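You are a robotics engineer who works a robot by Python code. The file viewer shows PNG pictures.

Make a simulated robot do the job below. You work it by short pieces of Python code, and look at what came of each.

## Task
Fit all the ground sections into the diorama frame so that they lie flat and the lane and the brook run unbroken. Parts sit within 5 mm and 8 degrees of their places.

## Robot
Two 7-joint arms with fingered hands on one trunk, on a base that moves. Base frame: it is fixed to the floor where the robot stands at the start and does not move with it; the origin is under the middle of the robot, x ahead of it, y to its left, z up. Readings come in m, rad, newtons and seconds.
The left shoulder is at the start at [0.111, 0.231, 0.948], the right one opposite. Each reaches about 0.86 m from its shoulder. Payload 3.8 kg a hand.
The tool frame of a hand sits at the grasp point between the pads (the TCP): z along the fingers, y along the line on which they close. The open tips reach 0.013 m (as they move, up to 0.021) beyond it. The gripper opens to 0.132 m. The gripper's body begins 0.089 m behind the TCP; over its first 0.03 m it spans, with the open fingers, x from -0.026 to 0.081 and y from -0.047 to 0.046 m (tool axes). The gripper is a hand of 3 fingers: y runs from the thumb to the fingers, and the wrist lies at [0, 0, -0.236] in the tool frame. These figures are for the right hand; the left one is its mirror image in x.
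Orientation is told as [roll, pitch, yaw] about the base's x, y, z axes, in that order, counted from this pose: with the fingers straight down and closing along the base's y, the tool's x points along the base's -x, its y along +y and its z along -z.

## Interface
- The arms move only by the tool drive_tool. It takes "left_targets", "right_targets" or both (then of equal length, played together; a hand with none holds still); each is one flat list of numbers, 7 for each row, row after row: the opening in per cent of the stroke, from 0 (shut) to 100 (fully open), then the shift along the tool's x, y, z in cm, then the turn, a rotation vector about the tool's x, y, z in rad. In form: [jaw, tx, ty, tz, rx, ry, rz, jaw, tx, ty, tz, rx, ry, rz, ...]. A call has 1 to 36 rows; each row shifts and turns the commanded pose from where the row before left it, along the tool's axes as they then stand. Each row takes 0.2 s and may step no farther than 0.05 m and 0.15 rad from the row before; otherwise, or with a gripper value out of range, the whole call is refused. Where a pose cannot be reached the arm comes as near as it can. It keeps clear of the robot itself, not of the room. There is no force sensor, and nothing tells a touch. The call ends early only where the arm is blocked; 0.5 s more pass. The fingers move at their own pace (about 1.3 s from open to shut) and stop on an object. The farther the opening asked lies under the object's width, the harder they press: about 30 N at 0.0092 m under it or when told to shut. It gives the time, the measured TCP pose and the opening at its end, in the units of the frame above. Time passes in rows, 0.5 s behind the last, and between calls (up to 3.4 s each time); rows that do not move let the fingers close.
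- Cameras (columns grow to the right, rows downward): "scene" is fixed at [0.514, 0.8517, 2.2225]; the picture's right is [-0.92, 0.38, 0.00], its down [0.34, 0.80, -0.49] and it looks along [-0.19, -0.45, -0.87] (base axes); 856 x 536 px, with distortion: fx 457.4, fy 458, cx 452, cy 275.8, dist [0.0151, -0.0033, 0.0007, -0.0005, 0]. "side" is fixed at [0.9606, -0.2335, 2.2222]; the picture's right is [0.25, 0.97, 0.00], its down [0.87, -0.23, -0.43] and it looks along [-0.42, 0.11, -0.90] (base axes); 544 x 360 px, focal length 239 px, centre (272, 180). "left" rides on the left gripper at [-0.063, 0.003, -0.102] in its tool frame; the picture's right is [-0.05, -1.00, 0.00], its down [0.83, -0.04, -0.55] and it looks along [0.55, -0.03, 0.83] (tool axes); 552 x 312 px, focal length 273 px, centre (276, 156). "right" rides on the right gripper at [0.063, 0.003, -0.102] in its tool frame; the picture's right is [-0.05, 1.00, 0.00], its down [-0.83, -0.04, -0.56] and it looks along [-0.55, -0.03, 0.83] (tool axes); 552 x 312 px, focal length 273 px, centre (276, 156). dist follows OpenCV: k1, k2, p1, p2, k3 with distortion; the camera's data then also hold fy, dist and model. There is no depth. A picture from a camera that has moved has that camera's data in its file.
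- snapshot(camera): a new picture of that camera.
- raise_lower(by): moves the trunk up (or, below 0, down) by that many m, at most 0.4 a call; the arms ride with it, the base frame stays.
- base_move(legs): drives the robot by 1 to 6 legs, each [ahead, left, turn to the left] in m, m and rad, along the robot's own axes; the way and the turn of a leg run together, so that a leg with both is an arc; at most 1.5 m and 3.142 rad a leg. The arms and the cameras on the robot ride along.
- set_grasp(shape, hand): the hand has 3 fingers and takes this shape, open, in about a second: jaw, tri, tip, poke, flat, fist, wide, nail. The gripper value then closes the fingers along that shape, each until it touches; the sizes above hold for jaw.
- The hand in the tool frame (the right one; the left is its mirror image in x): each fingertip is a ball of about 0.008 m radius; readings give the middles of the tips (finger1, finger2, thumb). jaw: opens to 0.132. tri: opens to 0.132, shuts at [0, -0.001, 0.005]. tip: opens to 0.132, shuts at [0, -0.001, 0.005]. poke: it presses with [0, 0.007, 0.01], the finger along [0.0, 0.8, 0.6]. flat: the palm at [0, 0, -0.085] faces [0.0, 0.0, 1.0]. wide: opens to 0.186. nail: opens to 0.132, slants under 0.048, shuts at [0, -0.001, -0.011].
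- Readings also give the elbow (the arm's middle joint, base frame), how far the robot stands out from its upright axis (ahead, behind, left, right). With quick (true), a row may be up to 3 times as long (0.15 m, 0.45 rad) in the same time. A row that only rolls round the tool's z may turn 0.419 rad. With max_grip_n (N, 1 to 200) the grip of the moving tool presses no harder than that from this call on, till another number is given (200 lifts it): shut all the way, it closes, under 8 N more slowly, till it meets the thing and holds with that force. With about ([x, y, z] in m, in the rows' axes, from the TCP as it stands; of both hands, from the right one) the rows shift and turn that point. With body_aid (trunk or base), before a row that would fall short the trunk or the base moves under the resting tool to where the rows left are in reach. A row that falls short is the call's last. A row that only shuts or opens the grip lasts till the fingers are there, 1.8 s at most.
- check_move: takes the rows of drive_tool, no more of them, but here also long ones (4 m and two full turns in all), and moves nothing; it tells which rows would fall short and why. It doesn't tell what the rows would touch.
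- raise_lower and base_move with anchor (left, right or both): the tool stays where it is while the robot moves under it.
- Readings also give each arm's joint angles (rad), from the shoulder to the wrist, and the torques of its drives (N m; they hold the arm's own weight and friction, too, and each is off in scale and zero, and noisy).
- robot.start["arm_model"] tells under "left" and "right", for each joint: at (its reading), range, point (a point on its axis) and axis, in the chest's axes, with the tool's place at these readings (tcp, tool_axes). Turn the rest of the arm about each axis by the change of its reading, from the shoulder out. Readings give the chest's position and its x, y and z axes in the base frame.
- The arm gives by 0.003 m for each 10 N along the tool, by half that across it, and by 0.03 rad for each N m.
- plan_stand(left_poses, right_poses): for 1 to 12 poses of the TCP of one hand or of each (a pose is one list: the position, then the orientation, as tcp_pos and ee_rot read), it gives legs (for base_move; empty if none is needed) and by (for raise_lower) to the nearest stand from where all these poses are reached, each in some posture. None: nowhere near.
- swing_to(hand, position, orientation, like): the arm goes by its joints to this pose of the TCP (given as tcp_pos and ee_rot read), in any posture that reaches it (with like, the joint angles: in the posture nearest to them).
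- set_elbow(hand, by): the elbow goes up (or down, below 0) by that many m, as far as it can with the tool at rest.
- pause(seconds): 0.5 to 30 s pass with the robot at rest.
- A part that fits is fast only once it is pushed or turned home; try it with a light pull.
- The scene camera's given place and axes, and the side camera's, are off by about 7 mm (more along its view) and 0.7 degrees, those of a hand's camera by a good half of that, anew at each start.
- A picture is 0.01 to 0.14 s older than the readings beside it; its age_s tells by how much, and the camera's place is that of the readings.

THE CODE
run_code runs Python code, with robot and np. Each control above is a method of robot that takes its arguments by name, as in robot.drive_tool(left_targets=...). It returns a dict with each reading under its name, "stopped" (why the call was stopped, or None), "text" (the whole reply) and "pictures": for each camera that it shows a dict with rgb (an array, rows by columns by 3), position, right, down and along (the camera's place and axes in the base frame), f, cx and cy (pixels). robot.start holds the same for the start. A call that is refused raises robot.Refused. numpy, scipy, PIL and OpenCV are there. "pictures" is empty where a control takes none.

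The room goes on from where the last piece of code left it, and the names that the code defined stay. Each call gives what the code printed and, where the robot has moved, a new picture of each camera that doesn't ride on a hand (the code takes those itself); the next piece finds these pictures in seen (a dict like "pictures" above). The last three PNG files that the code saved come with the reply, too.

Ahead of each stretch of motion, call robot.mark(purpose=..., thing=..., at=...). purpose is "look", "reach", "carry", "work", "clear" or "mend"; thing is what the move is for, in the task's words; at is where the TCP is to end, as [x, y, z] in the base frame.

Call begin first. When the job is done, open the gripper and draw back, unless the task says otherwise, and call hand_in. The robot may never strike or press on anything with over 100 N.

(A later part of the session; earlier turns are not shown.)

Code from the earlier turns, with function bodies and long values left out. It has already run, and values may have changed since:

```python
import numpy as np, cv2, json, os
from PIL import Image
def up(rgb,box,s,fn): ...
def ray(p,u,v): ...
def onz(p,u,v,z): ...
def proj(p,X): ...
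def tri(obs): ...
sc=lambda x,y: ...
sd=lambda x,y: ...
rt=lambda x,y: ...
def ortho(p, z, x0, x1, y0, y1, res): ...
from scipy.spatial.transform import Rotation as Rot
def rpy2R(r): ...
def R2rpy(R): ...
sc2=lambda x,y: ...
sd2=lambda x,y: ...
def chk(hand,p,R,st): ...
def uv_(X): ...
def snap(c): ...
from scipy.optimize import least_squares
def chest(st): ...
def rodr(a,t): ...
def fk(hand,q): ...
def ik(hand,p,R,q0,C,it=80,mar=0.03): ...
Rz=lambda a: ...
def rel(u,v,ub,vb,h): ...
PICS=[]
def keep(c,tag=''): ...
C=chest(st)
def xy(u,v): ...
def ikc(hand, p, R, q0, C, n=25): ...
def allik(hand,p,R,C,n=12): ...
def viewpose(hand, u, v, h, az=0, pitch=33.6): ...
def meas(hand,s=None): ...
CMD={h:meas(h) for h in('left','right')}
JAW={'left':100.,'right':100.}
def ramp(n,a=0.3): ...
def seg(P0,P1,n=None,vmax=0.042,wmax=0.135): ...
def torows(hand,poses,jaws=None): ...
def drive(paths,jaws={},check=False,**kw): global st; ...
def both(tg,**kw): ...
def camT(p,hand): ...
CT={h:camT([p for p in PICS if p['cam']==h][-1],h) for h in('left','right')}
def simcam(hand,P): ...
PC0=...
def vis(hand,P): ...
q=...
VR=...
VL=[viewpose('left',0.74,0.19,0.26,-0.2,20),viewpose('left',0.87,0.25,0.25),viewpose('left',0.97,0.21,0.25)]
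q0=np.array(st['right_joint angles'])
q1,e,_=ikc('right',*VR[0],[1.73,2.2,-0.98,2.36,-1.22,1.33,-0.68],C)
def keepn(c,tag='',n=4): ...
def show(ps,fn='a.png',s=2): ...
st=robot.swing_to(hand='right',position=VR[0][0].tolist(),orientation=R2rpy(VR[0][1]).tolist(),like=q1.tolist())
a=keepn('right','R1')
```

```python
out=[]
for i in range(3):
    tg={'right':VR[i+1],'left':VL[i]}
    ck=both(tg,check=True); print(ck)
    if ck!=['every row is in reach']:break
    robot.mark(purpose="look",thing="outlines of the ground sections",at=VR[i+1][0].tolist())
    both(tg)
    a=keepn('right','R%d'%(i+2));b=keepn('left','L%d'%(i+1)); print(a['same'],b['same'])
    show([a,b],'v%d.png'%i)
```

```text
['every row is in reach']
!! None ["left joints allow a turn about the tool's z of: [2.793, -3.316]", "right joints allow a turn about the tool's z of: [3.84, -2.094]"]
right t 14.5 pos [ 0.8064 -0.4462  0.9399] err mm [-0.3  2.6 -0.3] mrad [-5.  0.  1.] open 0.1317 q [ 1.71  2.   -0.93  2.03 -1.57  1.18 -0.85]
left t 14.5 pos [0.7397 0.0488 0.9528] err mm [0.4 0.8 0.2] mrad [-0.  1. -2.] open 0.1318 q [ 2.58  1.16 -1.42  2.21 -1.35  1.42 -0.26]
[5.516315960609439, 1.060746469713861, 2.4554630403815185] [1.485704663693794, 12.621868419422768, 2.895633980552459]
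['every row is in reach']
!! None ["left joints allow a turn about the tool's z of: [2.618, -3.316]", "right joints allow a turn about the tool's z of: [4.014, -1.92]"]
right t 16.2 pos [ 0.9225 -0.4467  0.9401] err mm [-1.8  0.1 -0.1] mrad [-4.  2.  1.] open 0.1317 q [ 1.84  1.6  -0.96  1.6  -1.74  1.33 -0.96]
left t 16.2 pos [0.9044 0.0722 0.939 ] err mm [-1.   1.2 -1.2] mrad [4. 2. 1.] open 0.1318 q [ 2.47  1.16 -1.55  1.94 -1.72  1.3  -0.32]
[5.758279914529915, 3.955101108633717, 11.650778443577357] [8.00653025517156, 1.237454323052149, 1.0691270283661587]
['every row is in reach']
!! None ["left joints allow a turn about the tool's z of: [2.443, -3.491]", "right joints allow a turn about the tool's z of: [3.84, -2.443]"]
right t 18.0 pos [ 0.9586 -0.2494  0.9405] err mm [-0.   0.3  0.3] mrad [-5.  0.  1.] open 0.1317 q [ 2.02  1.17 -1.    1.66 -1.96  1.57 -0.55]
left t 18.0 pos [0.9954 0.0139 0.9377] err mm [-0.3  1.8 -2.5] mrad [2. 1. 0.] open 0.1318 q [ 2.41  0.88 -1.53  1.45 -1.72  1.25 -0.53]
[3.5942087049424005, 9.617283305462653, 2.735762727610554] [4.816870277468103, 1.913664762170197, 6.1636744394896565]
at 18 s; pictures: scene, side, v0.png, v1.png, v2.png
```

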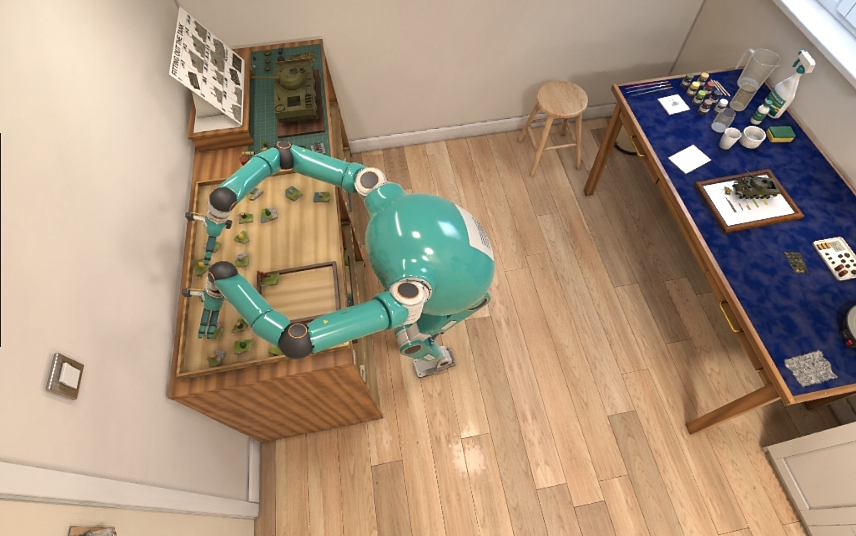

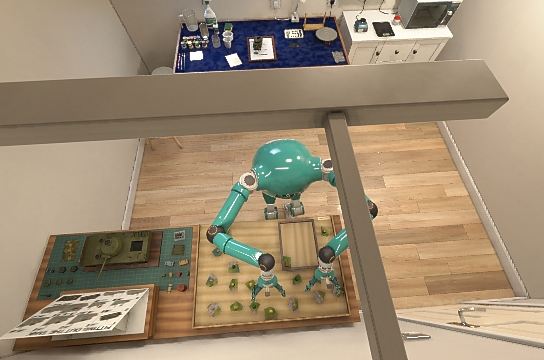

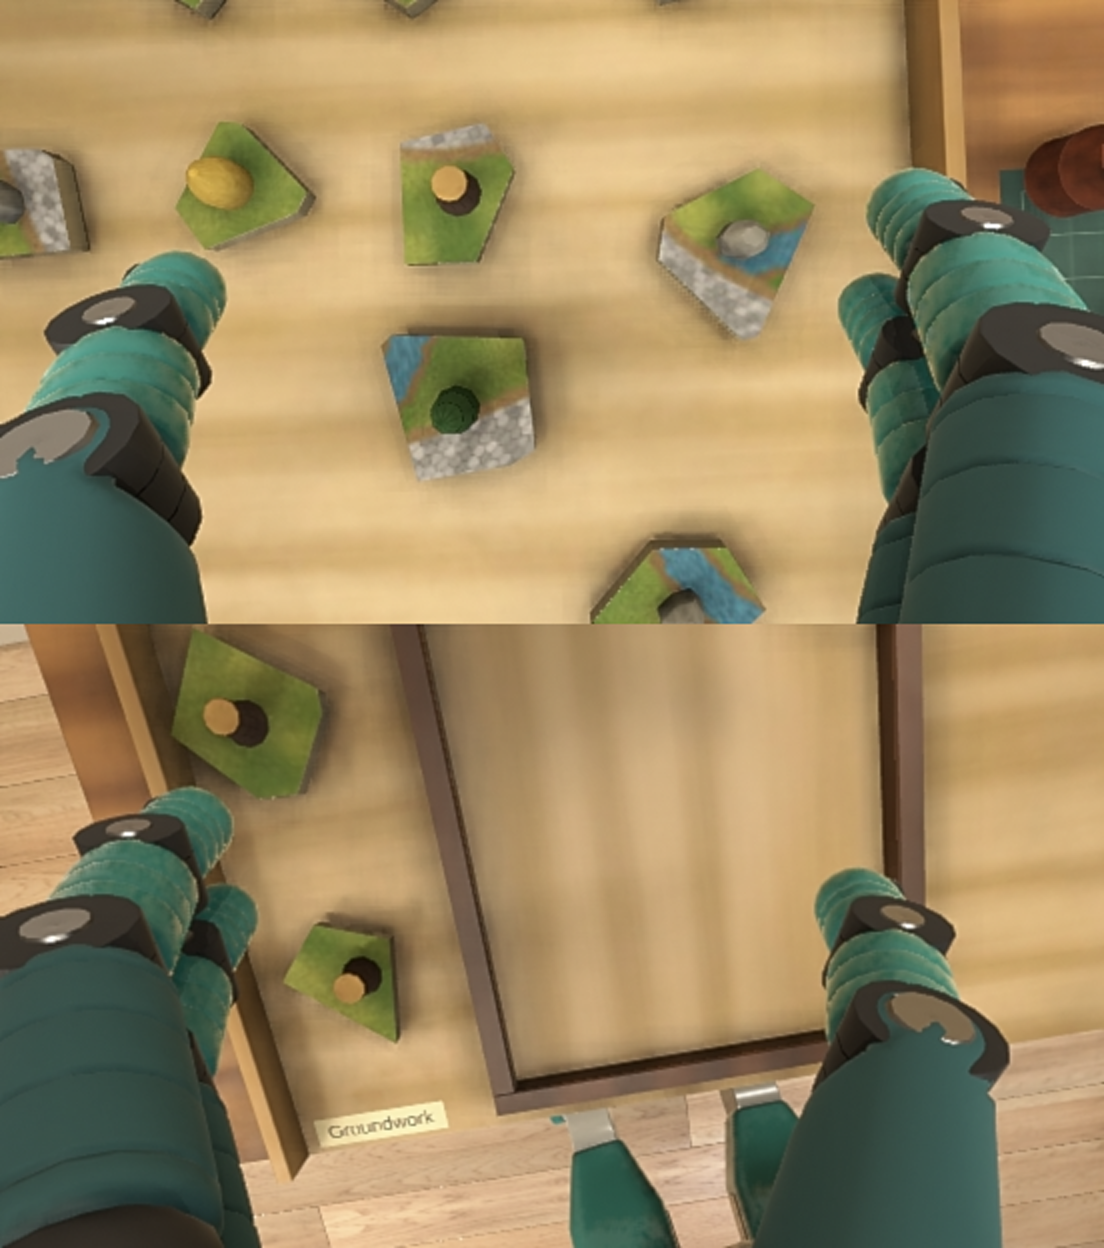

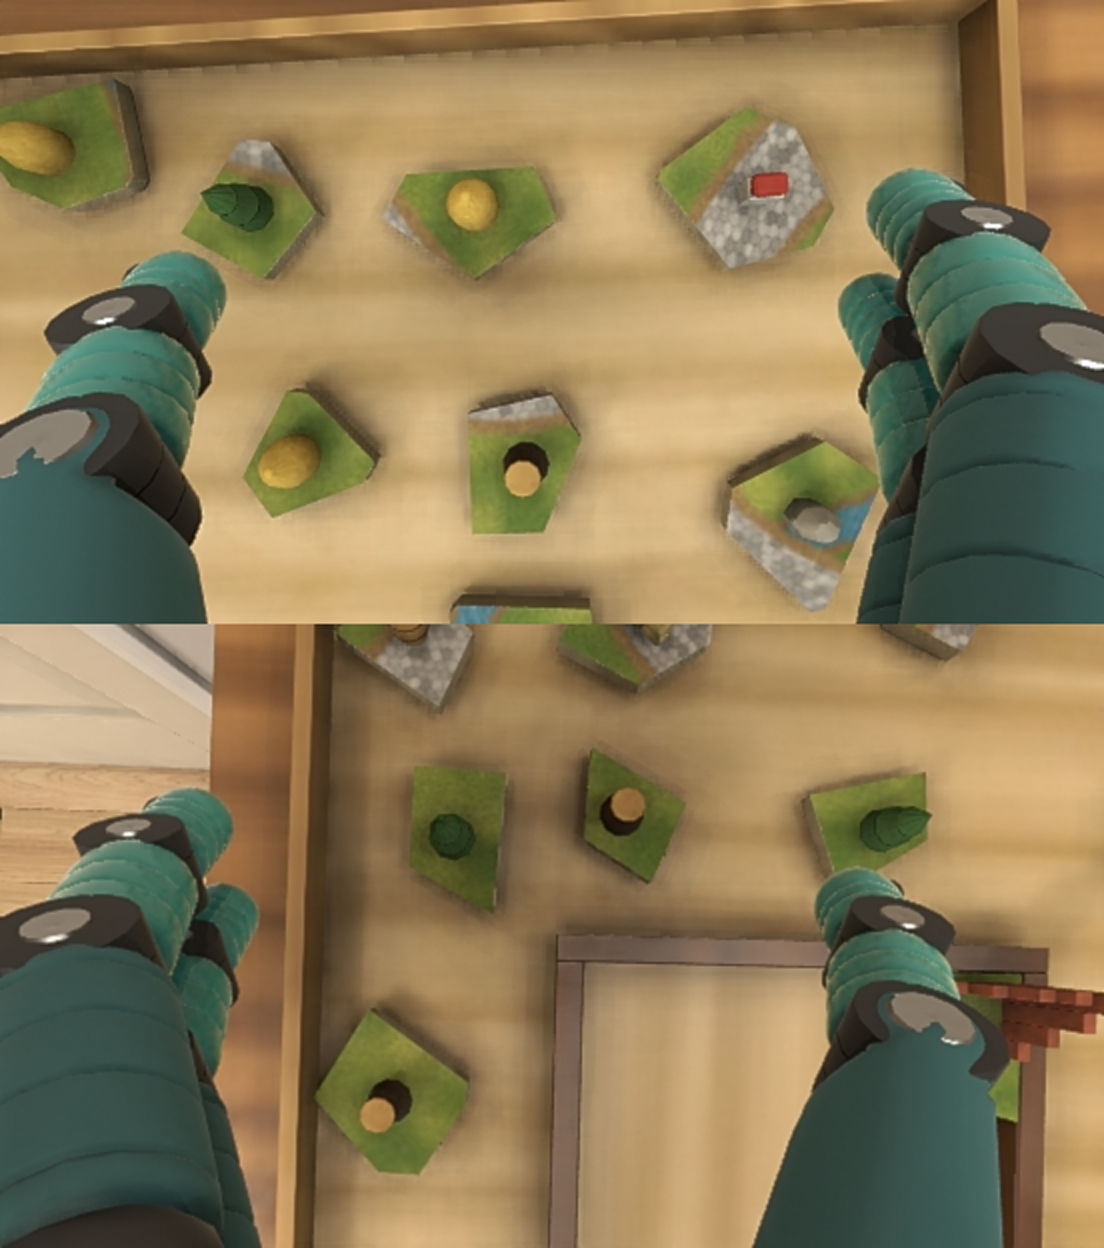

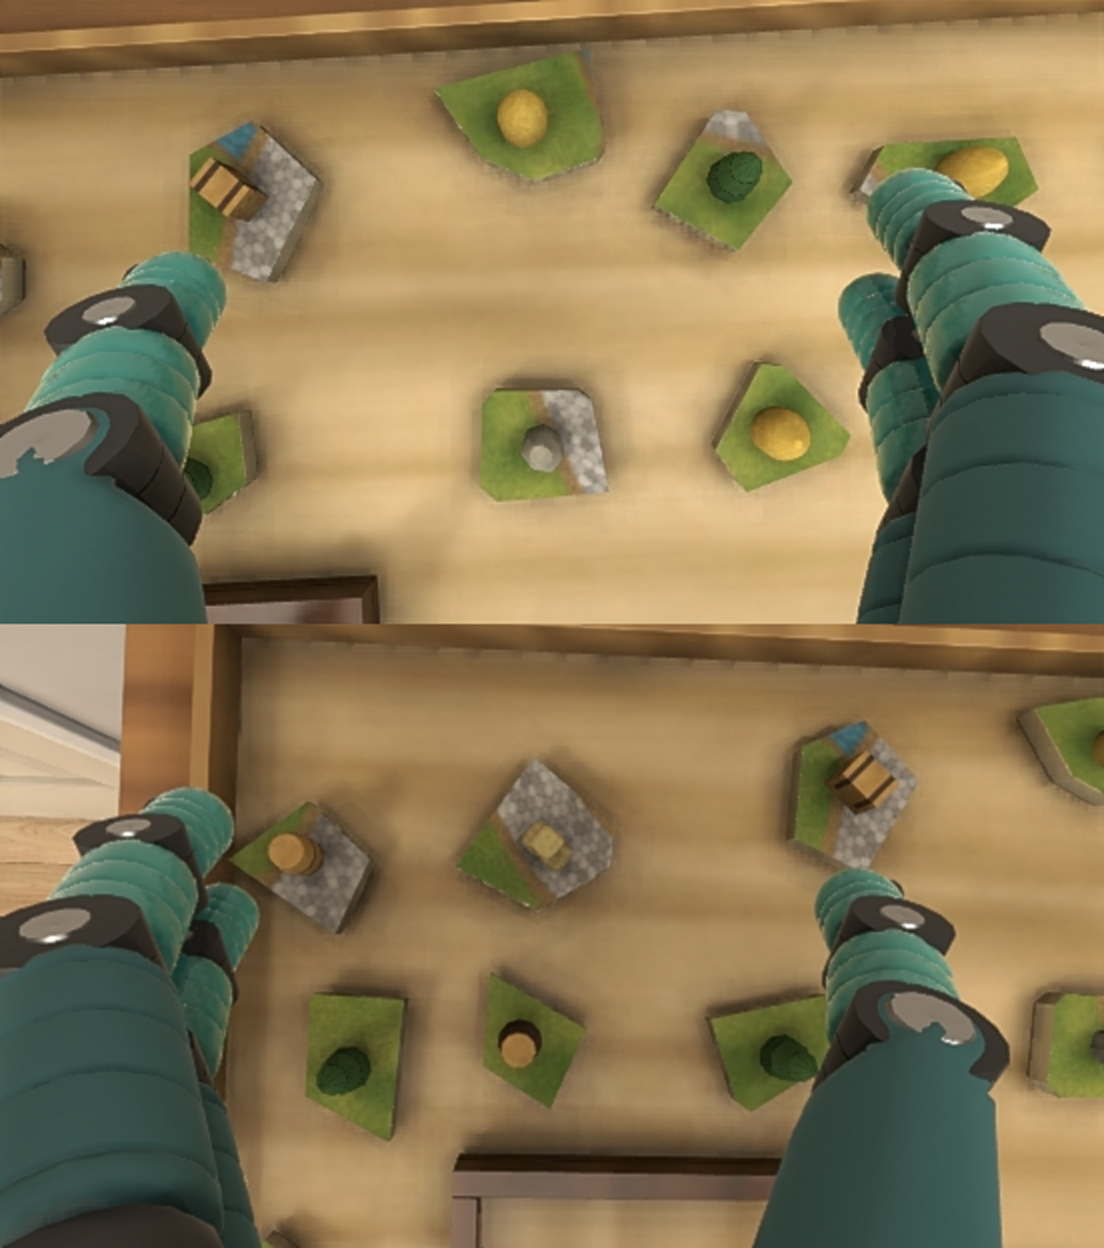

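```python
N=None
OBS={
3:{0:[(499,318),(590,310),(607,421),(517,437)],1:[(521,37),(597,12),(654,71),(572,201),(480,138)]},
4:{2:[(387,335),(524,338),(535,449),(508,466),(418,480),(382,346)],3:[(757,168),(814,205),(762,330),(740,338),(662,262),(666,217)],4:[(401,143),(487,123),(513,170),(479,262),(405,264)],5:[(221,122),(241,124),(307,197),(301,213),(207,249),(176,208)],1:[(651,548),(722,547),(765,608),N,N]},
5:{10:[(194,629),(320,690),(299,795),(262,798),(171,735)],11:[(316,923),(390,936),(397,1042),(285,981)]},
6:{18:[(752,106),(797,126),(832,207),(815,247),(731,268),(659,178)],17:[(406,173),(533,166),(555,218),(475,277),(386,215)],16:[(245,140),(269,140),(316,213),(265,277),(182,231)],5:[(288,390),(308,390),(374,462),(369,477),(273,517),(244,477)],4:[(468,412),(553,394),(580,437),(545,532),(472,534)],3:[(821,441),(879,476),(826,603),(805,611),(728,531),(733,487)]},
7:{9:[(413,766),(506,772),(492,911),(410,871)],8:[(592,749),(685,803),(650,883),(586,844)],7:[(809,797),(926,772),(927,842),N],10:[(371,1010),(468,1086),(420,1173),(380,1173),(315,1096)]},
8:{15:[(436,91),(587,48),(604,141),(600,157),(535,181),(481,160)],14:[(252,121),(317,181),(268,280),N,(189,154)],16:[(716,110),(741,110),(792,182),(739,247),(656,203)],6:[(495,390),(580,390),(594,403),(608,491),(497,501),(480,485),(481,406)],5:[(758,363),(779,363),(850,435),(844,450),(746,491),(718,449)],17:[(884,144),(1016,136),(1038,188),N,N]},
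9:{12:[(310,800),(370,860),(334,932),(230,861)],13:[(535,757),(611,836),(611,866),(537,908),(459,861)],14:[(863,720),(917,781),(868,866),(796,838),(801,748)],9:[(312,992),(404,997),(389,1139),(306,1098)],8:[(491,973),(584,1028),(549,1107),(484,1068)],7:[(710,1017),N,N,(749,1110)]}}
PO=[]
for i,d in OBS.items():
    for k,vs in d.items():
        for j,v in enumerate(vs):
            if v: PO.append((i,k,j,(v[0]+.5)/2-.5,((v[1]%624)+.5)/2-.5))
def cam(p,mount=None,dp=None):
    M=np.array([p['right'],p['down'],p['along']]).T; U,_,Vt=np.linalg.svd(M);M=U@Vt; c=np.array(p['position'],float)
    if mount is not None: c=c+M@mount[:3]; M=M@Rot.from_rotvec(mount[3:6]).as_matrix()
    if dp is not None: c=c+dp[:3]; M=Rot.from_rotvec(dp[3:6]).as_matrix()@M
    return dict(position=c,right=M[:,0],down=M[:,1],along=M[:,2],f=p['f'],cx=p['cx']-0.5,cy=p['cy']-0.5,rgb=p['rgb'])
keys=sorted({(k,j) for _,k,j,_,_ in PO}); ki={k:n for n,k in enumerate(keys)}; ids=sorted(OBS)
V0=np.zeros((len(keys),2))
for i,k,j,u,v in PO: V0[ki[k,j]]=onz(PICS[i],u,v,0.81)[:2]
def unpack(x): return {'left':x[0:6],'right':x[6:12]},x[12],x[13:13+6*len(ids)].reshape(-1,6),x[13+6*len(ids):].reshape(-1,2)
def res(x):
    m,z,dp,V=unpack(x); cs={i:cam(PICS[i],m[PICS[i]['cam']],dp[n]) for n,i in enumerate(ids)}
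    r=[(proj(cs[i],np.r_[V[ki[k,j]],z])-(u,v))/0.6 for i,k,j,u,v in PO]
    return np.r_[np.ravel(r),np.ravel([m[h]/np.r_[[0.003]*3,[0.006]*3] for h in m]),np.ravel(dp/np.r_[[0.0007]*3,[0.001]*3])]
x0=np.r_[np.zeros(12),0.81,np.zeros(6*len(ids)),V0.ravel()]
s=least_squares(res,x0,loss='soft_l1',x_scale=1e-3); MNT,ZT,dp,V=unpack(s.x)
print(MNT,ZT,np.round(dp*1000,1)); r=s.fun[:2*len(PO)].reshape(-1,2)*0.6; print(np.sqrt((r**2).mean()),[(PO[n][:3],r[n].round(1)) for n in range(len(PO)) if np.abs(r[n]).max()>0.9])
cov=np.linalg.inv(s.jac.T@s.jac);print(np.sqrt(np.diag(cov))[:13])
POLY={k:np.array([V[ki[kk]] for kk in keys if kk[0]==k]) for k in range(19)}
DP={i:dp[n] for n,i in enumerate(ids)}
def CM(i): return cam(PICS[i],MNT[PICS[i]['cam']],DP.get(i))
BEST={0:3,1:3,2:4,3:4,4:4,5:8,6:8,7:7,8:9,9:7,10:7,11:5,12:9,13:9,14:9,15:8,16:8,17:6,18:6}
def tile(k,i,half=0.042,res=0.00024,draw=True,poly=None):
    poly=POLY[k] if poly is None else poly
    c=poly.mean(0); im=ortho(CM(i),ZT,c[0]-half,c[0]+half-res/2,c[1]-half,c[1]+half-res/2,res).copy()
    if draw:
        for j,v in enumerate(poly):
            px=(int((c[1]+half-v[1])/res),int((c[0]+half-v[0])/res)); cv2.circle(im,px,2,(255,0,0),-1); cv2.putText(im,str(j),(px[0]+3,px[1]-3),0,0.4,(0,0,255),1)
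    cv2.putText(im,'P%d'%k,(3,16),0,0.6,(0,0,0),2); return im
T=[tile(k,BEST[k]) for k in range(19)];T.append(T[0]*0)
Image.fromarray(np.vstack([np.hstack(T[r*4:r*4+4]) for r in range(3)])).save('a.png')
Image.fromarray(np.vstack([np.hstack(T[r*4:r*4+4]) for r in range(3,5)])).save('b.png')
```

```text
{'left': array([-6.42226018e-05,  4.32921399e-03, -1.67657856e-03,  4.24371060e-04,
        3.11125500e-03,  3.24155950e-03]), 'right': array([ 0.00120605, -0.0006893 ,  0.01212333, -0.00246718,  0.00695711,
       -0.00653732])} 0.8192070787934549 [[ 0.2  0.7  0.   0.2 -0.1  0.1]
 [ 0.8 -0.9 -0.3 -0.2 -0.3 -0.3]
 [-0.3  0.1 -0.1  0.   0.2 -0.1]
 [-0.7 -0.5  0.1 -0.4  0.3  0.2]
 [ 1.4 -0.1  0.1 -0.1 -0.4  0.1]
 [-0.1  0.5 -0.   0.2  0.1  0.1]
 [-0.7  0.1  0.2  0.   0.1 -0.1]]
0.3323542282082023 [((4, 5, 2), array([ 0.2, -1.3])), ((4, 5, 3), array([ 0.4, -1.8])), ((8, 14, 2), array([ 0.4, -1.2])), ((8, 5, 0), array([ 1.4, -0.1])), ((8, 5, 1), array([1.2, 0.2])), ((9, 14, 2), array([-0.6,  1.2]))]
[0.00240772 0.00263675 0.00307302 0.00472353 0.00489518 0.00376925
 0.00261142 0.00262043 0.00335827 0.0034253  0.00282588 0.00349421
 0.00363599]
at 18 s; pictures: a.png, b.png
```

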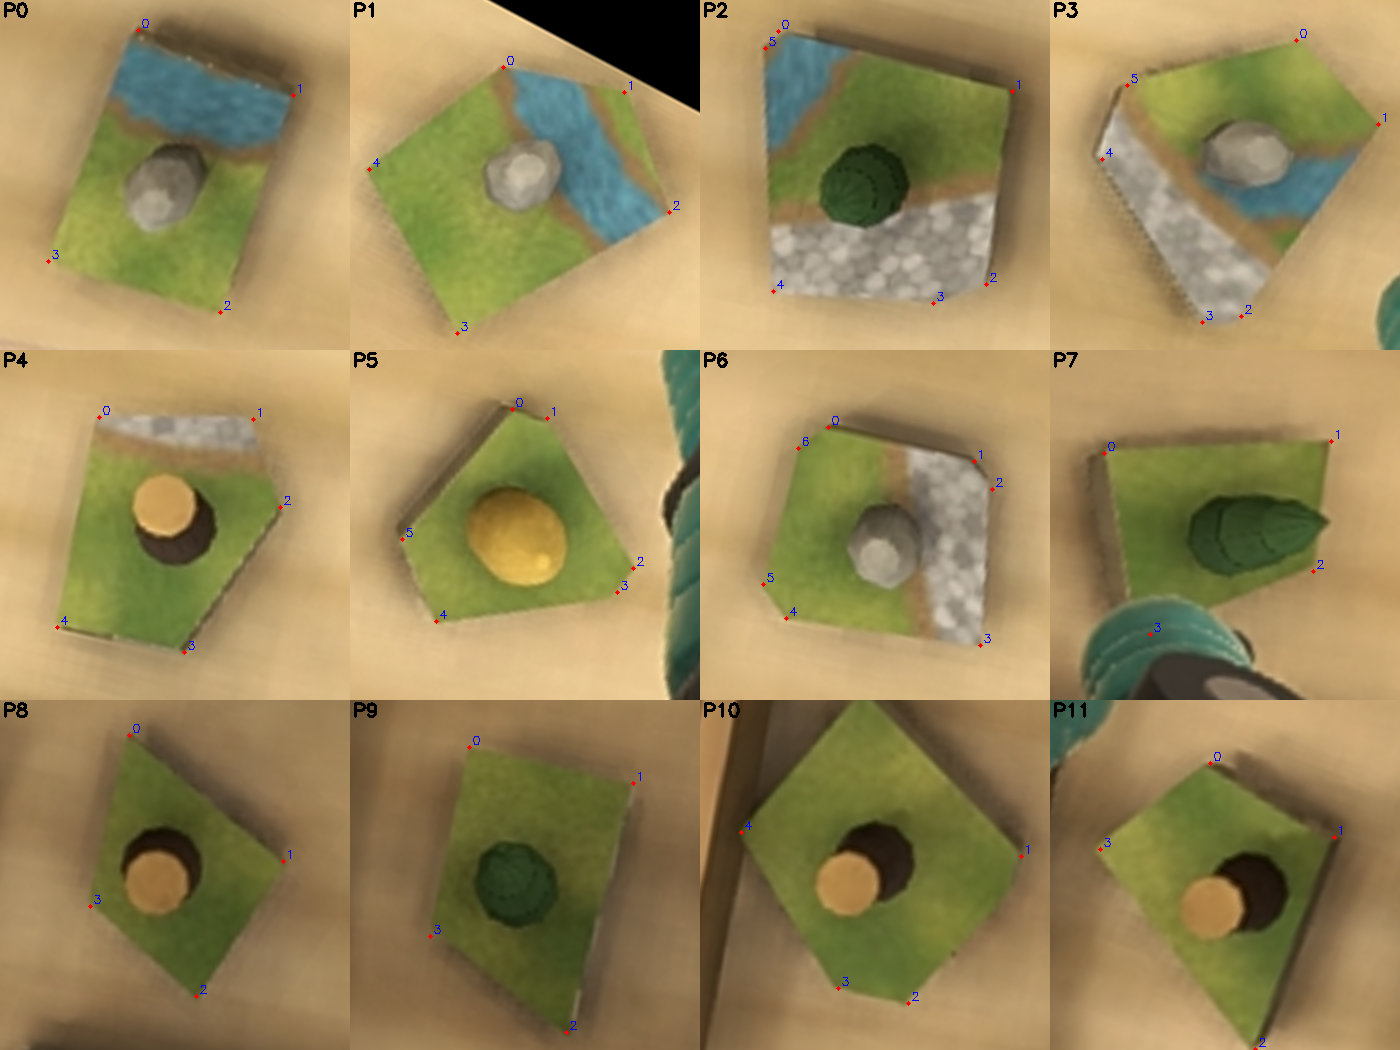

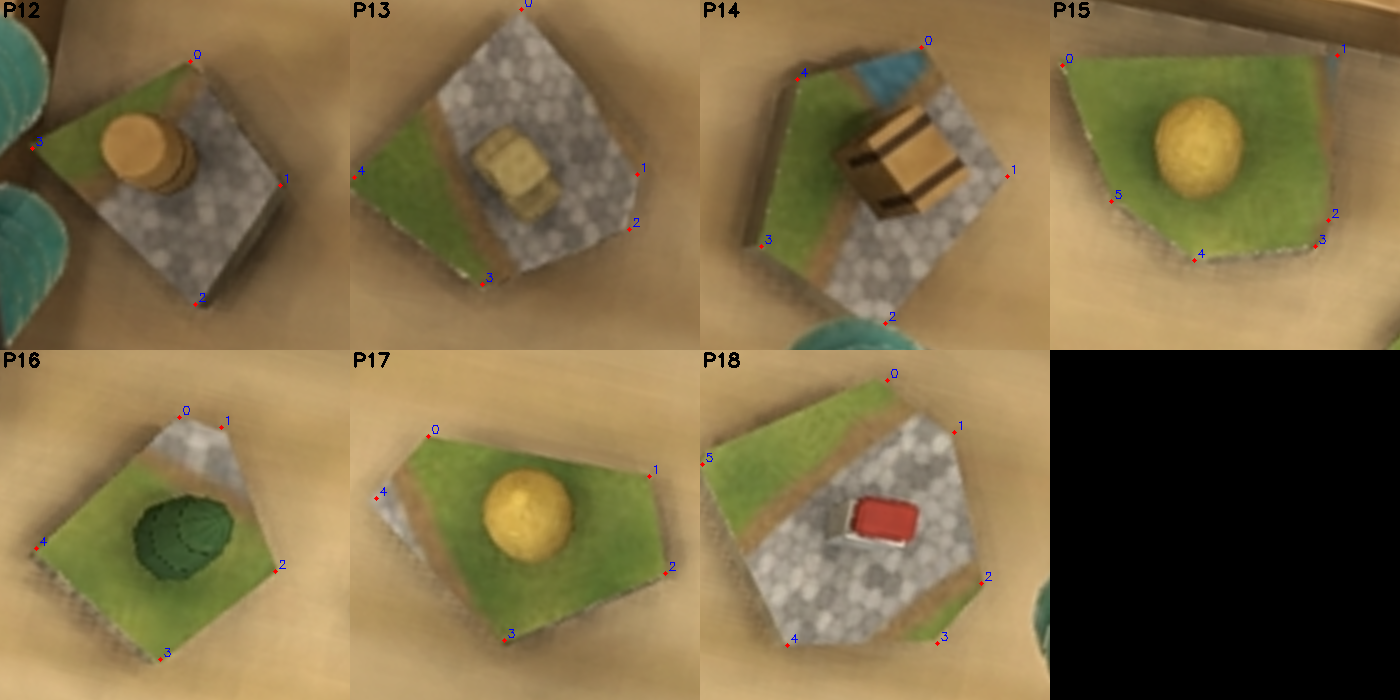

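```python
def desc(P):
    E=np.roll(P,-1,0)-P; L=np.linalg.norm(E,axis=1)*1000; a=np.arctan2(E[:,1],E[:,0]); ang=180-np.degrees((a-np.roll(a,1))%(2*np.pi))
    ang=np.where(ang<0,-ang,ang)
    return L,ang
def area(P): return 0.5*np.sum(P[:,0]*np.roll(P[:,1],-1)-P[:,1]*np.roll(P[:,0],-1))
tot=0
for k in range(19):
    L,a=desc(POLY[k]);tot+=abs(area(POLY[k]));print(k,' '.join('(%d:%.0f°) %.1f'%(j,a[j],L[j]) for j in range(len(L))),round(area(POLY[k])*1e6))
print(tot)
ims=[ortho(CM(i),ZT,0.55,0.92,-0.18,0.14,0.0005) for i in (1,2,5,7)]
Image.fromarray(np.vstack([np.hstack(ims[:2]),np.hstack(ims[2:])])).save('a.png')
ims=[ortho(CM(i),ZT,0.75,0.87,-0.18,-0.06,0.00025) for i in (0,2,7)]
Image.fromarray(np.hstack(ims)).save('b.png')
```

```text
0 (0:89°) 40.2 (1:94°) 55.0 (2:92°) 43.1 (3:85°) 59.5 -2382
1 (0:131°) 29.8 (1:122°) 30.7 (2:99°) 58.7 (3:89°) 44.7 (4:99°) 40.4 -2743
2 (0:113°) 57.8 (1:97°) 46.8 (2:117°) 13.4 (3:157°) 38.5 (4:96°) 58.5 (5:140°) 5.1 -3135
3 (0:120°) 28.1 (1:100°) 56.8 (2:133°) 9.5 (3:114°) 45.8 (4:130°) 18.7 (5:124°) 42.0 -2668
4 (0:101°) 36.9 (1:108°) 21.9 (2:129°) 41.9 (3:112°) 31.1 (4:90°) 51.3 -2188
5 (0:115°) 8.6 (1:135°) 41.6 (2:116°) 6.8 (3:133°) 44.1 (4:103°) 21.4 (5:117°) 40.9 -1713
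6 (0:131°) 35.9 (1:137°) 8.0 (2:142°) 37.6 (3:86°) 47.1 (4:131°) 9.9 (5:132°) 33.5 (6:140°) 9.0 -2224
7 (0:79°) 54.4 (1:79°) 31.5 (2:119°) 41.8 (3:83°) 44.8 -1772
8 (0:64°) 47.7 (1:96°) 38.5 (2:83°) 33.4 (3:117°) 42.0 -1534
9 (0:89°) 40.3 (1:87°) 62.0 (2:69°) 40.1 (3:114°) 46.1 -2092
10 (0:85°) 54.3 (1:99°) 44.5 (2:115°) 17.0 (3:134°) 44.2 (4:107°) 44.6 -2739
11 (0:111°) 34.7 (1:100°) 54.3 (2:58°) 60.7 (3:90°) 33.5 -1944
12 (0:97°) 36.7 (1:109°) 35.1 (2:82°) 54.2 (3:73°) 43.5 -1734
13 (0:80°) 48.3 (1:136°) 13.3 (2:120°) 37.7 (3:119°) 40.0 (4:85°) 56.8 -2453
14 (0:109°) 37.2 (1:107°) 45.7 (2:98°) 35.0 (3:109°) 41.0 (4:117°) 30.7 -2442
15 (0:72°) 66.0 (1:85°) 39.6 (2:156°) 6.9 (3:124°) 29.1 (4:139°) 24.5 (5:145°) 34.8 -2532
16 (0:124°) 10.3 (1:124°) 36.8 (2:107°) 34.8 (3:101°) 39.9 (4:84°) 46.6 -1837
17 (0:119°) 54.0 (1:110°) 23.6 (2:103°) 42.0 (3:109°) 45.9 (4:98°) 19.3 -2133
18 (0:118°) 20.4 (1:138°) 36.7 (2:134°) 18.0 (3:127°) 35.8 (4:115°) 48.1 (5:89°) 48.7 -2980
0.043246708777703445
at 18 s; pictures: a.png, b.png
```

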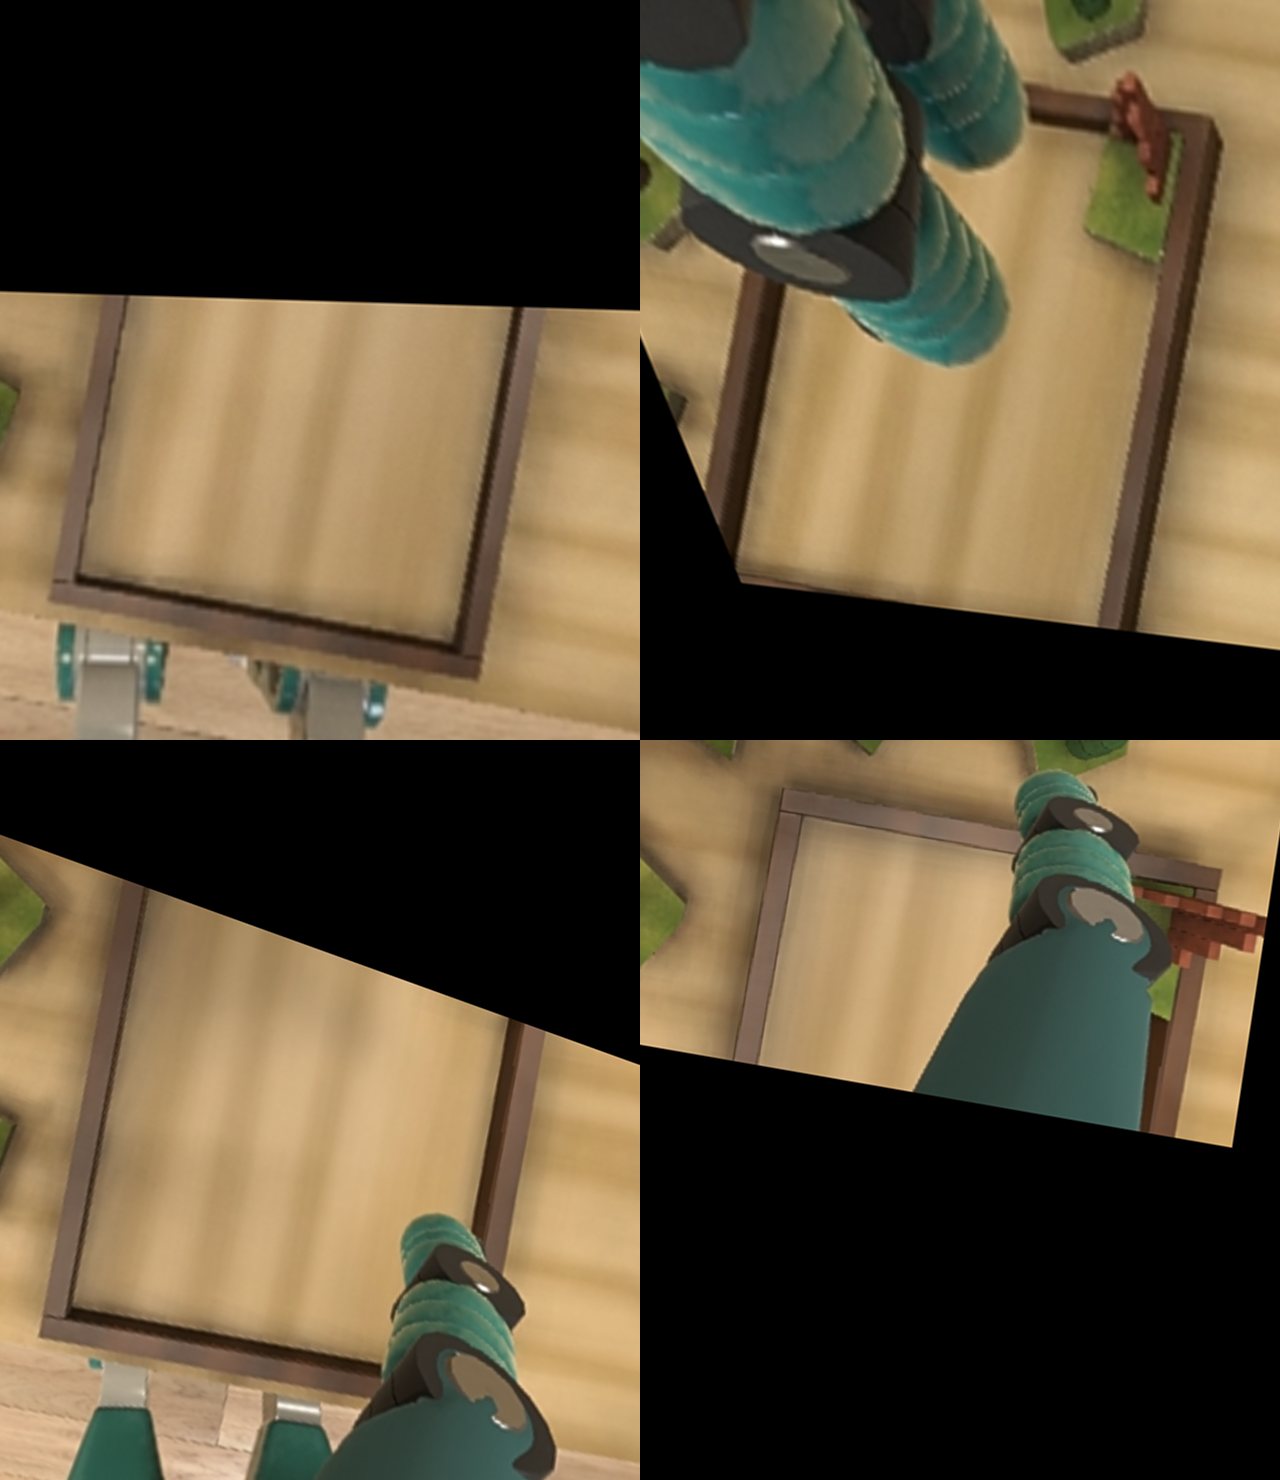

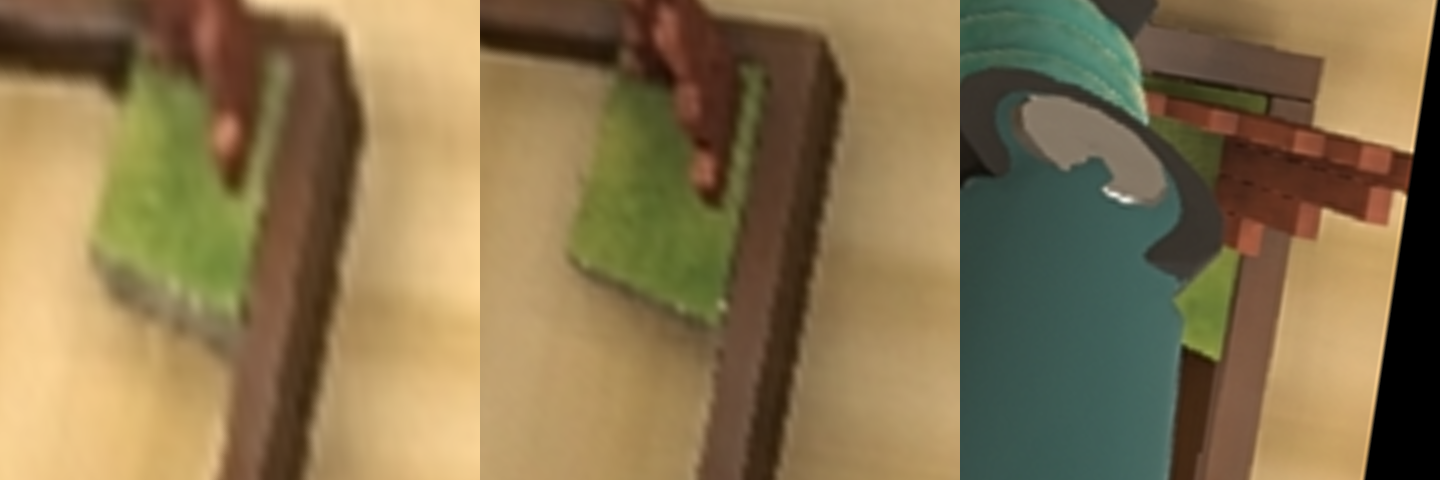

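```python
def o2w(px,py,x1,y1,res): return np.array([x1-py*res,y1-px*res])
FRc=dict(FL=o2w(802-640,814-740,0.92,0.14,0.0005),FR=o2w(1197-640,889-740,0.92,0.14,0.0005),NL=o2w(70,1318-740,0.92,0.14,0.0005),NR=o2w(461,655,0.92,0.14,0.0005))
print(FRc,[np.linalg.norm(FRc[a]-FRc[b]) for a,b in(('FL','FR'),('FL','NL'),('NL','NR'),('NR','FR'))])
POLY[19]=np.array([o2w(px-480,py,0.87,-0.06,0.00025) for px,py in[(615,42),(763,65),(722,328),(570,255)]])
print(desc(POLY[19]))
def offset(P,d):
    E=np.roll(P,-1,0)-P;n=np.c_[-E[:,1],E[:,0]];n/=np.linalg.norm(n,axis=1)[:,None]  # clockwise polygon: outward
    c=(n*P).sum(1)+d; return np.array([np.linalg.solve([n[j-1],n[j]],[c[j-1],c[j]]) for j in range(len(P))])
def ecol(k,j,n=12):
    if k==19: return np.zeros(n)
    P=offset(POLY[k],-0.002); a,b=P[j],P[(j+1)%len(P)]; t=(np.arange(n)+.5)/n
    i=BEST[k] if k!=7 else 7
    uv=proj(CM(i),np.c_[a+np.outer(t,b-a),np.full(n,ZT)]).astype(np.float32)
    c=cv2.remap(PICS[i]['rgb'],uv[:,:1],uv[:,1:],cv2.INTER_LINEAR)[:,0].astype(float)
    if k==7:return np.zeros(n)
    return np.clip((c[:,2]/c[:,1]-0.4)/0.5,0,1.6)
EX={k:offset(POLY[k],0.00065) for k in POLY}; EC={(k,j):ecol(k,j) for k in POLY for j in range(len(POLY[k]))}
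EL={k:desc(EX[k])[0] for k in POLY}
eu=(FRc['FL']-FRc['NL']+FRc['FR']-FRc['NR']);eu/=np.linalg.norm(eu);ev=np.array([-eu[1],eu[0]]);fc=np.mean(list(FRc.values()),0);HU,HV=0.1265,0.099
FRP=np.array([fc+eu*a*HU+ev*b*HV for a,b in((1,1),(1,-1),(-1,-1),(-1,1))])
def R2(a): return np.array([[np.cos(a),-np.sin(a)],[np.sin(a),np.cos(a)]])
def inter(A,B): return cv2.intersectConvexConvex((A*1000).astype(np.float32),(B*1000).astype(np.float32))[0]
def walld(p): d=p-fc; return np.array([HU-d@eu,HU+d@eu,HV-d@ev,HV+d@ev])
def edges(Q): return [(Q[j],Q[(j+1)%len(Q)]) for j in range(len(Q))]
def kabsch(A,B):
    a,b=A.mean(0),B.mean(0);H=(A-a).T@(B-b);th=np.arctan2(H[0,1]-H[1,0],H[0,0]+H[1,1]);return th,b-R2(th)@a
def openedges(pl):
    o=[]
    for k,Q in pl.items():
        for j,(a,b) in enumerate(edges(Q)):
            if EL[k][j]<15 or (np.maximum(walld(a),walld(b))<0.006).any():continue
            if any(np.linalg.norm(a-d)<0.007 and np.linalg.norm(b-c)<0.007 for m,W in pl.items() if m!=k for c,d in edges(W)):continue
            o.append((k,j))
    return o
def cands(pl,k,j):
    a,b=edges(pl[k])[j];o=[]
    for m in EX:
        if m in pl:continue
        for i,(c,d) in enumerate(edges(EX[m])):
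            dl=abs(EL[m][i]-EL[k][j])
            if dl>4:continue
            th,t=kabsch(np.array([d,c]),np.array([a,b]));Q=EX[m]@R2(th).T+t
            allv=np.vstack(list(pl.values()))
            for it in range(2):
                A=[];B=[]
                for n,v in enumerate(Q):
                    dd=np.linalg.norm(allv-v,axis=1)
                    if dd.min()<0.004:A.append(EX[m][n]);B.append(allv[dd.argmin()])
                    w=walld(v)
                    if abs(w.min())<0.004:A.append(EX[m][n]);B.append(v+[eu,-eu,ev,-ev][w.argmin()]*w.min())
                th,t=kabsch(np.array(A),np.array(B));Q=EX[m]@R2(th).T+t
            ov=sum(inter(Q,W) for W in pl.values())+abs(area(Q))*1e6-inter(Q,FRP)
            col=np.abs(EC[k,j]-EC[m,i][::-1]).mean()
            wd=np.array([walld(v).min() for v in Q]); sl=((wd>0.004)&(wd<0.014)).sum()
            cost=ov/30+dl**2/3+col*12+sl*3
            if cost<14:o.append((cost,m,i,Q))
    return sorted(o,key=lambda x:x[0])
beam=[(0,{19:EX[19]})]
for step in range(19):
    nb={}
    for c0,pl in beam:
        oe=openedges(pl)
        if not oe:continue
        cs=[cands(pl,*e) for e in oe[:4]]
        if min(len(c) for c in cs)==0 and step<18: c0+=6
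        cs=[c for c in cs if c]
        if not cs:continue
        for c,m,i,Q in cs[0][:5]:
            p2=dict(pl);p2[m]=Q;key=tuple(sorted((k,)+tuple((W[0]*50).round()) for k,W in p2.items()))
            if key not in nb or nb[key][0]>c0+c:nb[key]=(c0+c,p2)
    if not nb:break
    beam=sorted(nb.values(),key=lambda x:x[0])[:15]
    print(step,[round(b[0],1) for b in beam[:3]],list(beam[0][1]))
SOL=beam[0][1]
def render(poses,res=0.0003):
    H=int(0.29/res);W=int(0.23/res);im=np.zeros((H,W,3),np.uint8)+60
    U,Vv=np.meshgrid(0.145-np.arange(H)*res,0.115-np.arange(W)*res,indexing='ij');X=fc+U[...,None]*eu+Vv[...,None]*ev
    topx=lambda P:np.c_[(0.115-(P-fc)@ev)/res,(0.145-(P-fc)@eu)/res]
    for k,(th,t) in poses.items():
        Q=POLY[k]@R2(th).T+t;m=np.zeros((H,W),np.uint8);cv2.fillPoly(m,[(topx(Q)*16).astype(np.int32)],1,shift=4)
        Xs=(X-t)@R2(th);i=BEST.get(k,2);uv=proj(CM(i),np.concatenate([Xs,np.full((H,W,1),ZT)],-1)).astype(np.float32)
        im[m>0]=cv2.remap(PICS[i]['rgb'],uv[...,0],uv[...,1],cv2.INTER_CUBIC)[m>0]
        c=topx(Q).mean(0).astype(int);cv2.putText(im,str(k),(int(c[0])-10,int(c[1])+5),0,0.7,(255,255,255),2)
    cv2.polylines(im,[topx(FRP).astype(np.int32)],True,(255,0,0),1);return im
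Image.fromarray(render({k:kabsch(EX[k],Q) for k,Q in SOL.items()})).save('a.png')
```

```text
{'FL': array([0.883, 0.059]), 'FR': array([ 0.8455, -0.1385]), 'NL': array([0.631, 0.105]), 'NR': array([ 0.5925, -0.0905])} [np.float64(0.20102860492974625), np.float64(0.2561640099623677), np.float64(0.19925486192311595), np.float64(0.25751310646256437)]
(array([37.44412504, 66.54415827, 42.15521913, 54.42540767]), array([ 93.09590753,  89.97269371,  73.20746195, 103.72393681]))
0 [np.float64(8.3), np.float64(8.5), np.float64(9.0)] [19, 10]
1 [np.float64(20.4), np.float64(20.7), np.float64(21.5)] [19, 10, 7]
2 [np.float64(27.3), np.float64(28.1), np.float64(28.2)] [19, 10, 7, 11]
3 [np.float64(33.9), np.float64(34.0), np.float64(34.1)] [19, 10, 7, 11, 1]
4 [np.float64(41.2), np.float64(41.3), np.float64(41.3)] [19, 10, 7, 11, 1, 9]
5 [np.float64(52.0), np.float64(52.5), np.float64(53.8)] [19, 10, 7, 11, 0, 9, 8]
at 18 s; pictures: a.png
```

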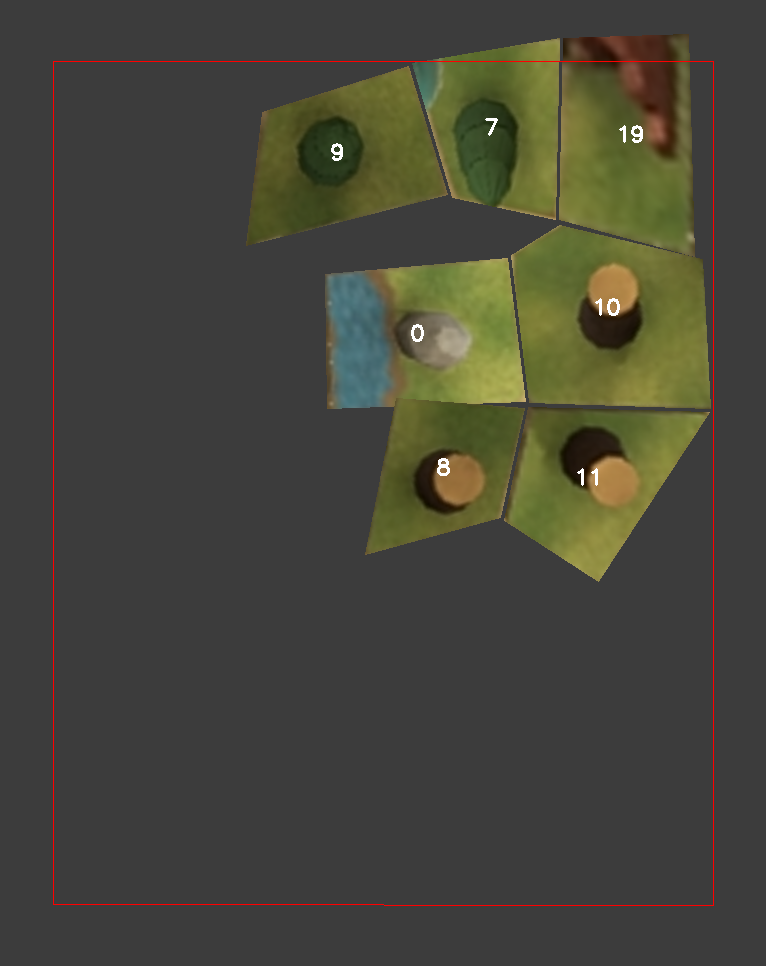

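```python
Image.fromarray(np.hstack([tile(7,i,half=0.05,res=0.00028) for i in (2,7,8,9)])).save('b.png')
def solve_puzzle(gap=0.0009):
    global EX,EL
    EX={k:offset(POLY[k],gap) for k in POLY};EL={k:desc(EX[k])[0] for k in POLY}
    F=EX[19];d=F[2]-F[1];th=np.arctan2(-eu[1],-eu[0])-np.arctan2(d[1],d[0]);F=(F-F[1])@R2(th).T+FRP[1]
    beam=[(0,{19:F})]
    for step in range(19):
        nb={}
        for c0,pl in beam:
            oe=openedges(pl)
            if not oe:continue
            cs=[cands(pl,*e) for e in oe[:5]]
            c0+=3*sum(len(c)==0 for c in cs)
            cs=[c for c in cs if c]
            if not cs:continue
            for c,m,i,Q in cs[0][:5]:
                p2=dict(pl);p2[m]=Q;key=tuple(sorted((k,)+tuple((W[0]*50).round()) for k,W in p2.items()))
                if key not in nb or nb[key][0]>c0+c:nb[key]=(c0+c,p2)
        if not nb:break
        beam=sorted(nb.values(),key=lambda x:x[0])[:20]
        print(step,[round(float(b[0]),1) for b in beam[:3]],list(beam[0][1]))
    return beam
HU,HV=0.128,0.100
FRP=np.array([fc+eu*a*HU+ev*b*HV for a,b in((1,1),(1,-1),(-1,-1),(-1,1))])
beam=solve_puzzle();SOL=beam[0][1]
Image.fromarray(render({k:kabsch(EX[k],Q) for k,Q in SOL.items()})).save('a.png')
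```

```text
0 [0.2, 0.8, 1.7] [19, 7]
1 [3.1, 4.5, 5.0] [19, 5, 10]
2 [4.0, 4.1, 4.3] [19, 5, 10, 9]
3 [9.2, 9.3, 9.5] [19, 5, 10, 9, 8]
4 [17.5, 17.9, 18.5] [19, 5, 10, 17, 8, 18]
5 [25.6, 26.9, 27.8] [19, 5, 10, 16, 8, 18, 12]
6 [32.3, 34.9, 35.4] [19, 5, 10, 16, 8, 18, 12, 6]
7 [39.6, 40.7, 42.5] [19, 5, 10, 16, 8, 18, 12, 6, 13]
8 [54.3, 55.3, 57.1] [19, 5, 10, 16, 8, 18, 12, 6, 13, 4]
9 [64.7, 65.8, 66.7] [19, 5, 10, 16, 8, 18, 12, 6, 13, 4, 17]
10 [80.9, 81.7, 82.0] [19, 5, 10, 16, 8, 18, 12, 6, 13, 4, 2, 7]
11 [88.9, 89.0, 92.5] [19, 5, 10, 16, 8, 18, 12, 6, 9, 4, 2, 7, 14]
12 [103.1, 103.2, 103.9] [19, 5, 10, 16, 8, 18, 12, 6, 9, 4, 2, 7, 14, 17]
13 [121.9, 122.2, 123.3] [19, 5, 10, 16, 8, 18, 12, 6, 9, 4, 2, 17, 14, 13, 0]
14 [138.9, 142.5, 143.2] [19, 5, 10, 16, 8, 18, 12, 6, 9, 4, 13, 17, 14, 15, 7, 1]
at 18 s; pictures: b.png, a.png
```

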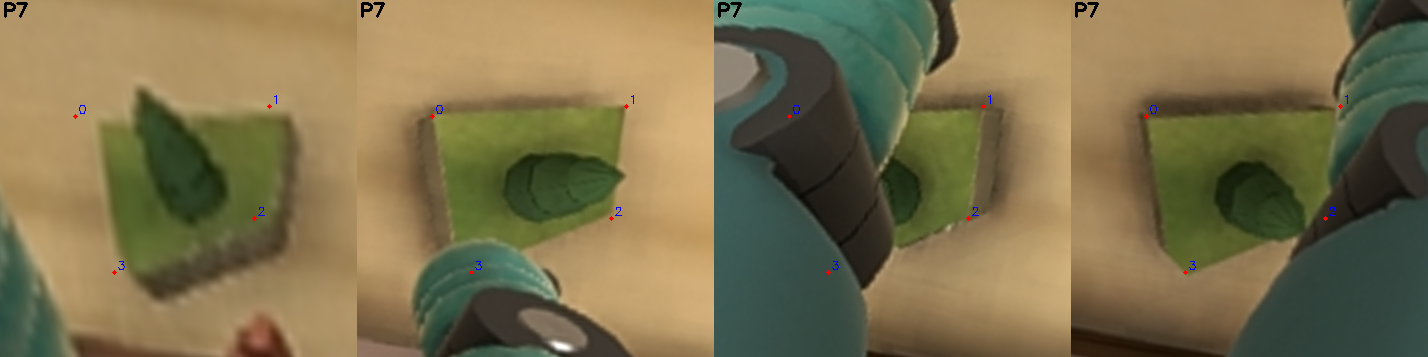

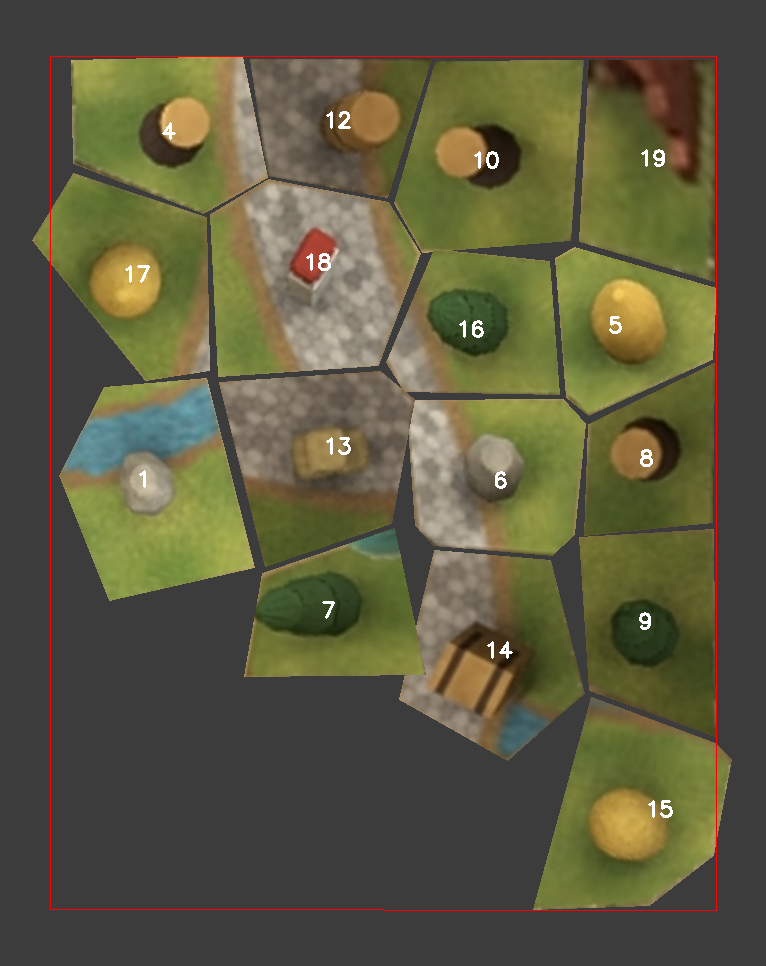

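```python
c=POLY[7].mean(0)
w=lambda px,py:np.array([c[0]+0.05-py*0.00028,c[1]+0.05-px*0.00028])
POLY[7]=np.vstack([POLY[7],w(1163-1071,243)]); print(desc(POLY[7]))
EC={(k,j):ecol(k,j) for k in POLY for j in range(len(POLY[k]))}
beam=solve_puzzle(0.0014);SOL=beam[0][1]
Image.fromarray(render({k:kabsch(EX[k],Q) for k,Q in SOL.items()})).save('a.png')
```

```text
(array([54.41969523, 31.46260107, 41.84840047, 10.36226438, 35.59606193]), array([ 85.52036492,  79.15172735, 119.0375066 , 106.92638821,
       149.36401293]))
0 [0.8, 0.8, 1.6] [19, 7]
1 [2.9, 4.9, 5.1] [19, 5, 10]
2 [3.6, 3.8, 3.9] [19, 5, 10, 9]
3 [9.7, 9.9, 10.0] [19, 5, 10, 9, 8]
4 [18.1, 18.3, 19.1] [19, 5, 10, 17, 8, 18]
5 [26.0, 26.0, 26.0] [19, 5, 7, 9, 8, 14, 13]
6 [33.7, 36.3, 36.6] [19, 5, 10, 16, 8, 18, 12, 6]
7 [40.9, 42.2, 45.1] [19, 5, 10, 16, 8, 18, 12, 6, 13]
8 [52.9, 54.2, 57.1] [19, 5, 10, 16, 8, 18, 12, 6, 13, 4]
9 [63.4, 64.4, 64.7] [19, 5, 10, 16, 8, 18, 12, 6, 13, 4, 17]
10 [73.6, 75.4, 77.6] [19, 5, 10, 16, 8, 18, 12, 6, 13, 4, 2, 9]
11 [84.4, 85.3, 88.2] [19, 5, 10, 16, 8, 18, 12, 6, 7, 4, 2, 9, 14]
12 [98.3, 98.9, 99.1] [19, 5, 10, 16, 8, 18, 12, 6, 7, 4, 2, 9, 14, 11]
13 [108.8, 111.2, 111.8] [19, 5, 10, 16, 8, 18, 12, 6, 7, 4, 2, 9, 14, 15, 0]
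14 [123.1, 124.1, 125.3] [19, 5, 10, 16, 8, 18, 12, 6, 7, 4, 2, 9, 14, 11, 0, 13]
15 [143.6, 143.6, 144.6] [19, 5, 10, 16, 8, 18, 12, 6, 7, 4, 2, 9, 14, 15, 0, 11, 13]
at 18 s; pictures: a.png
```

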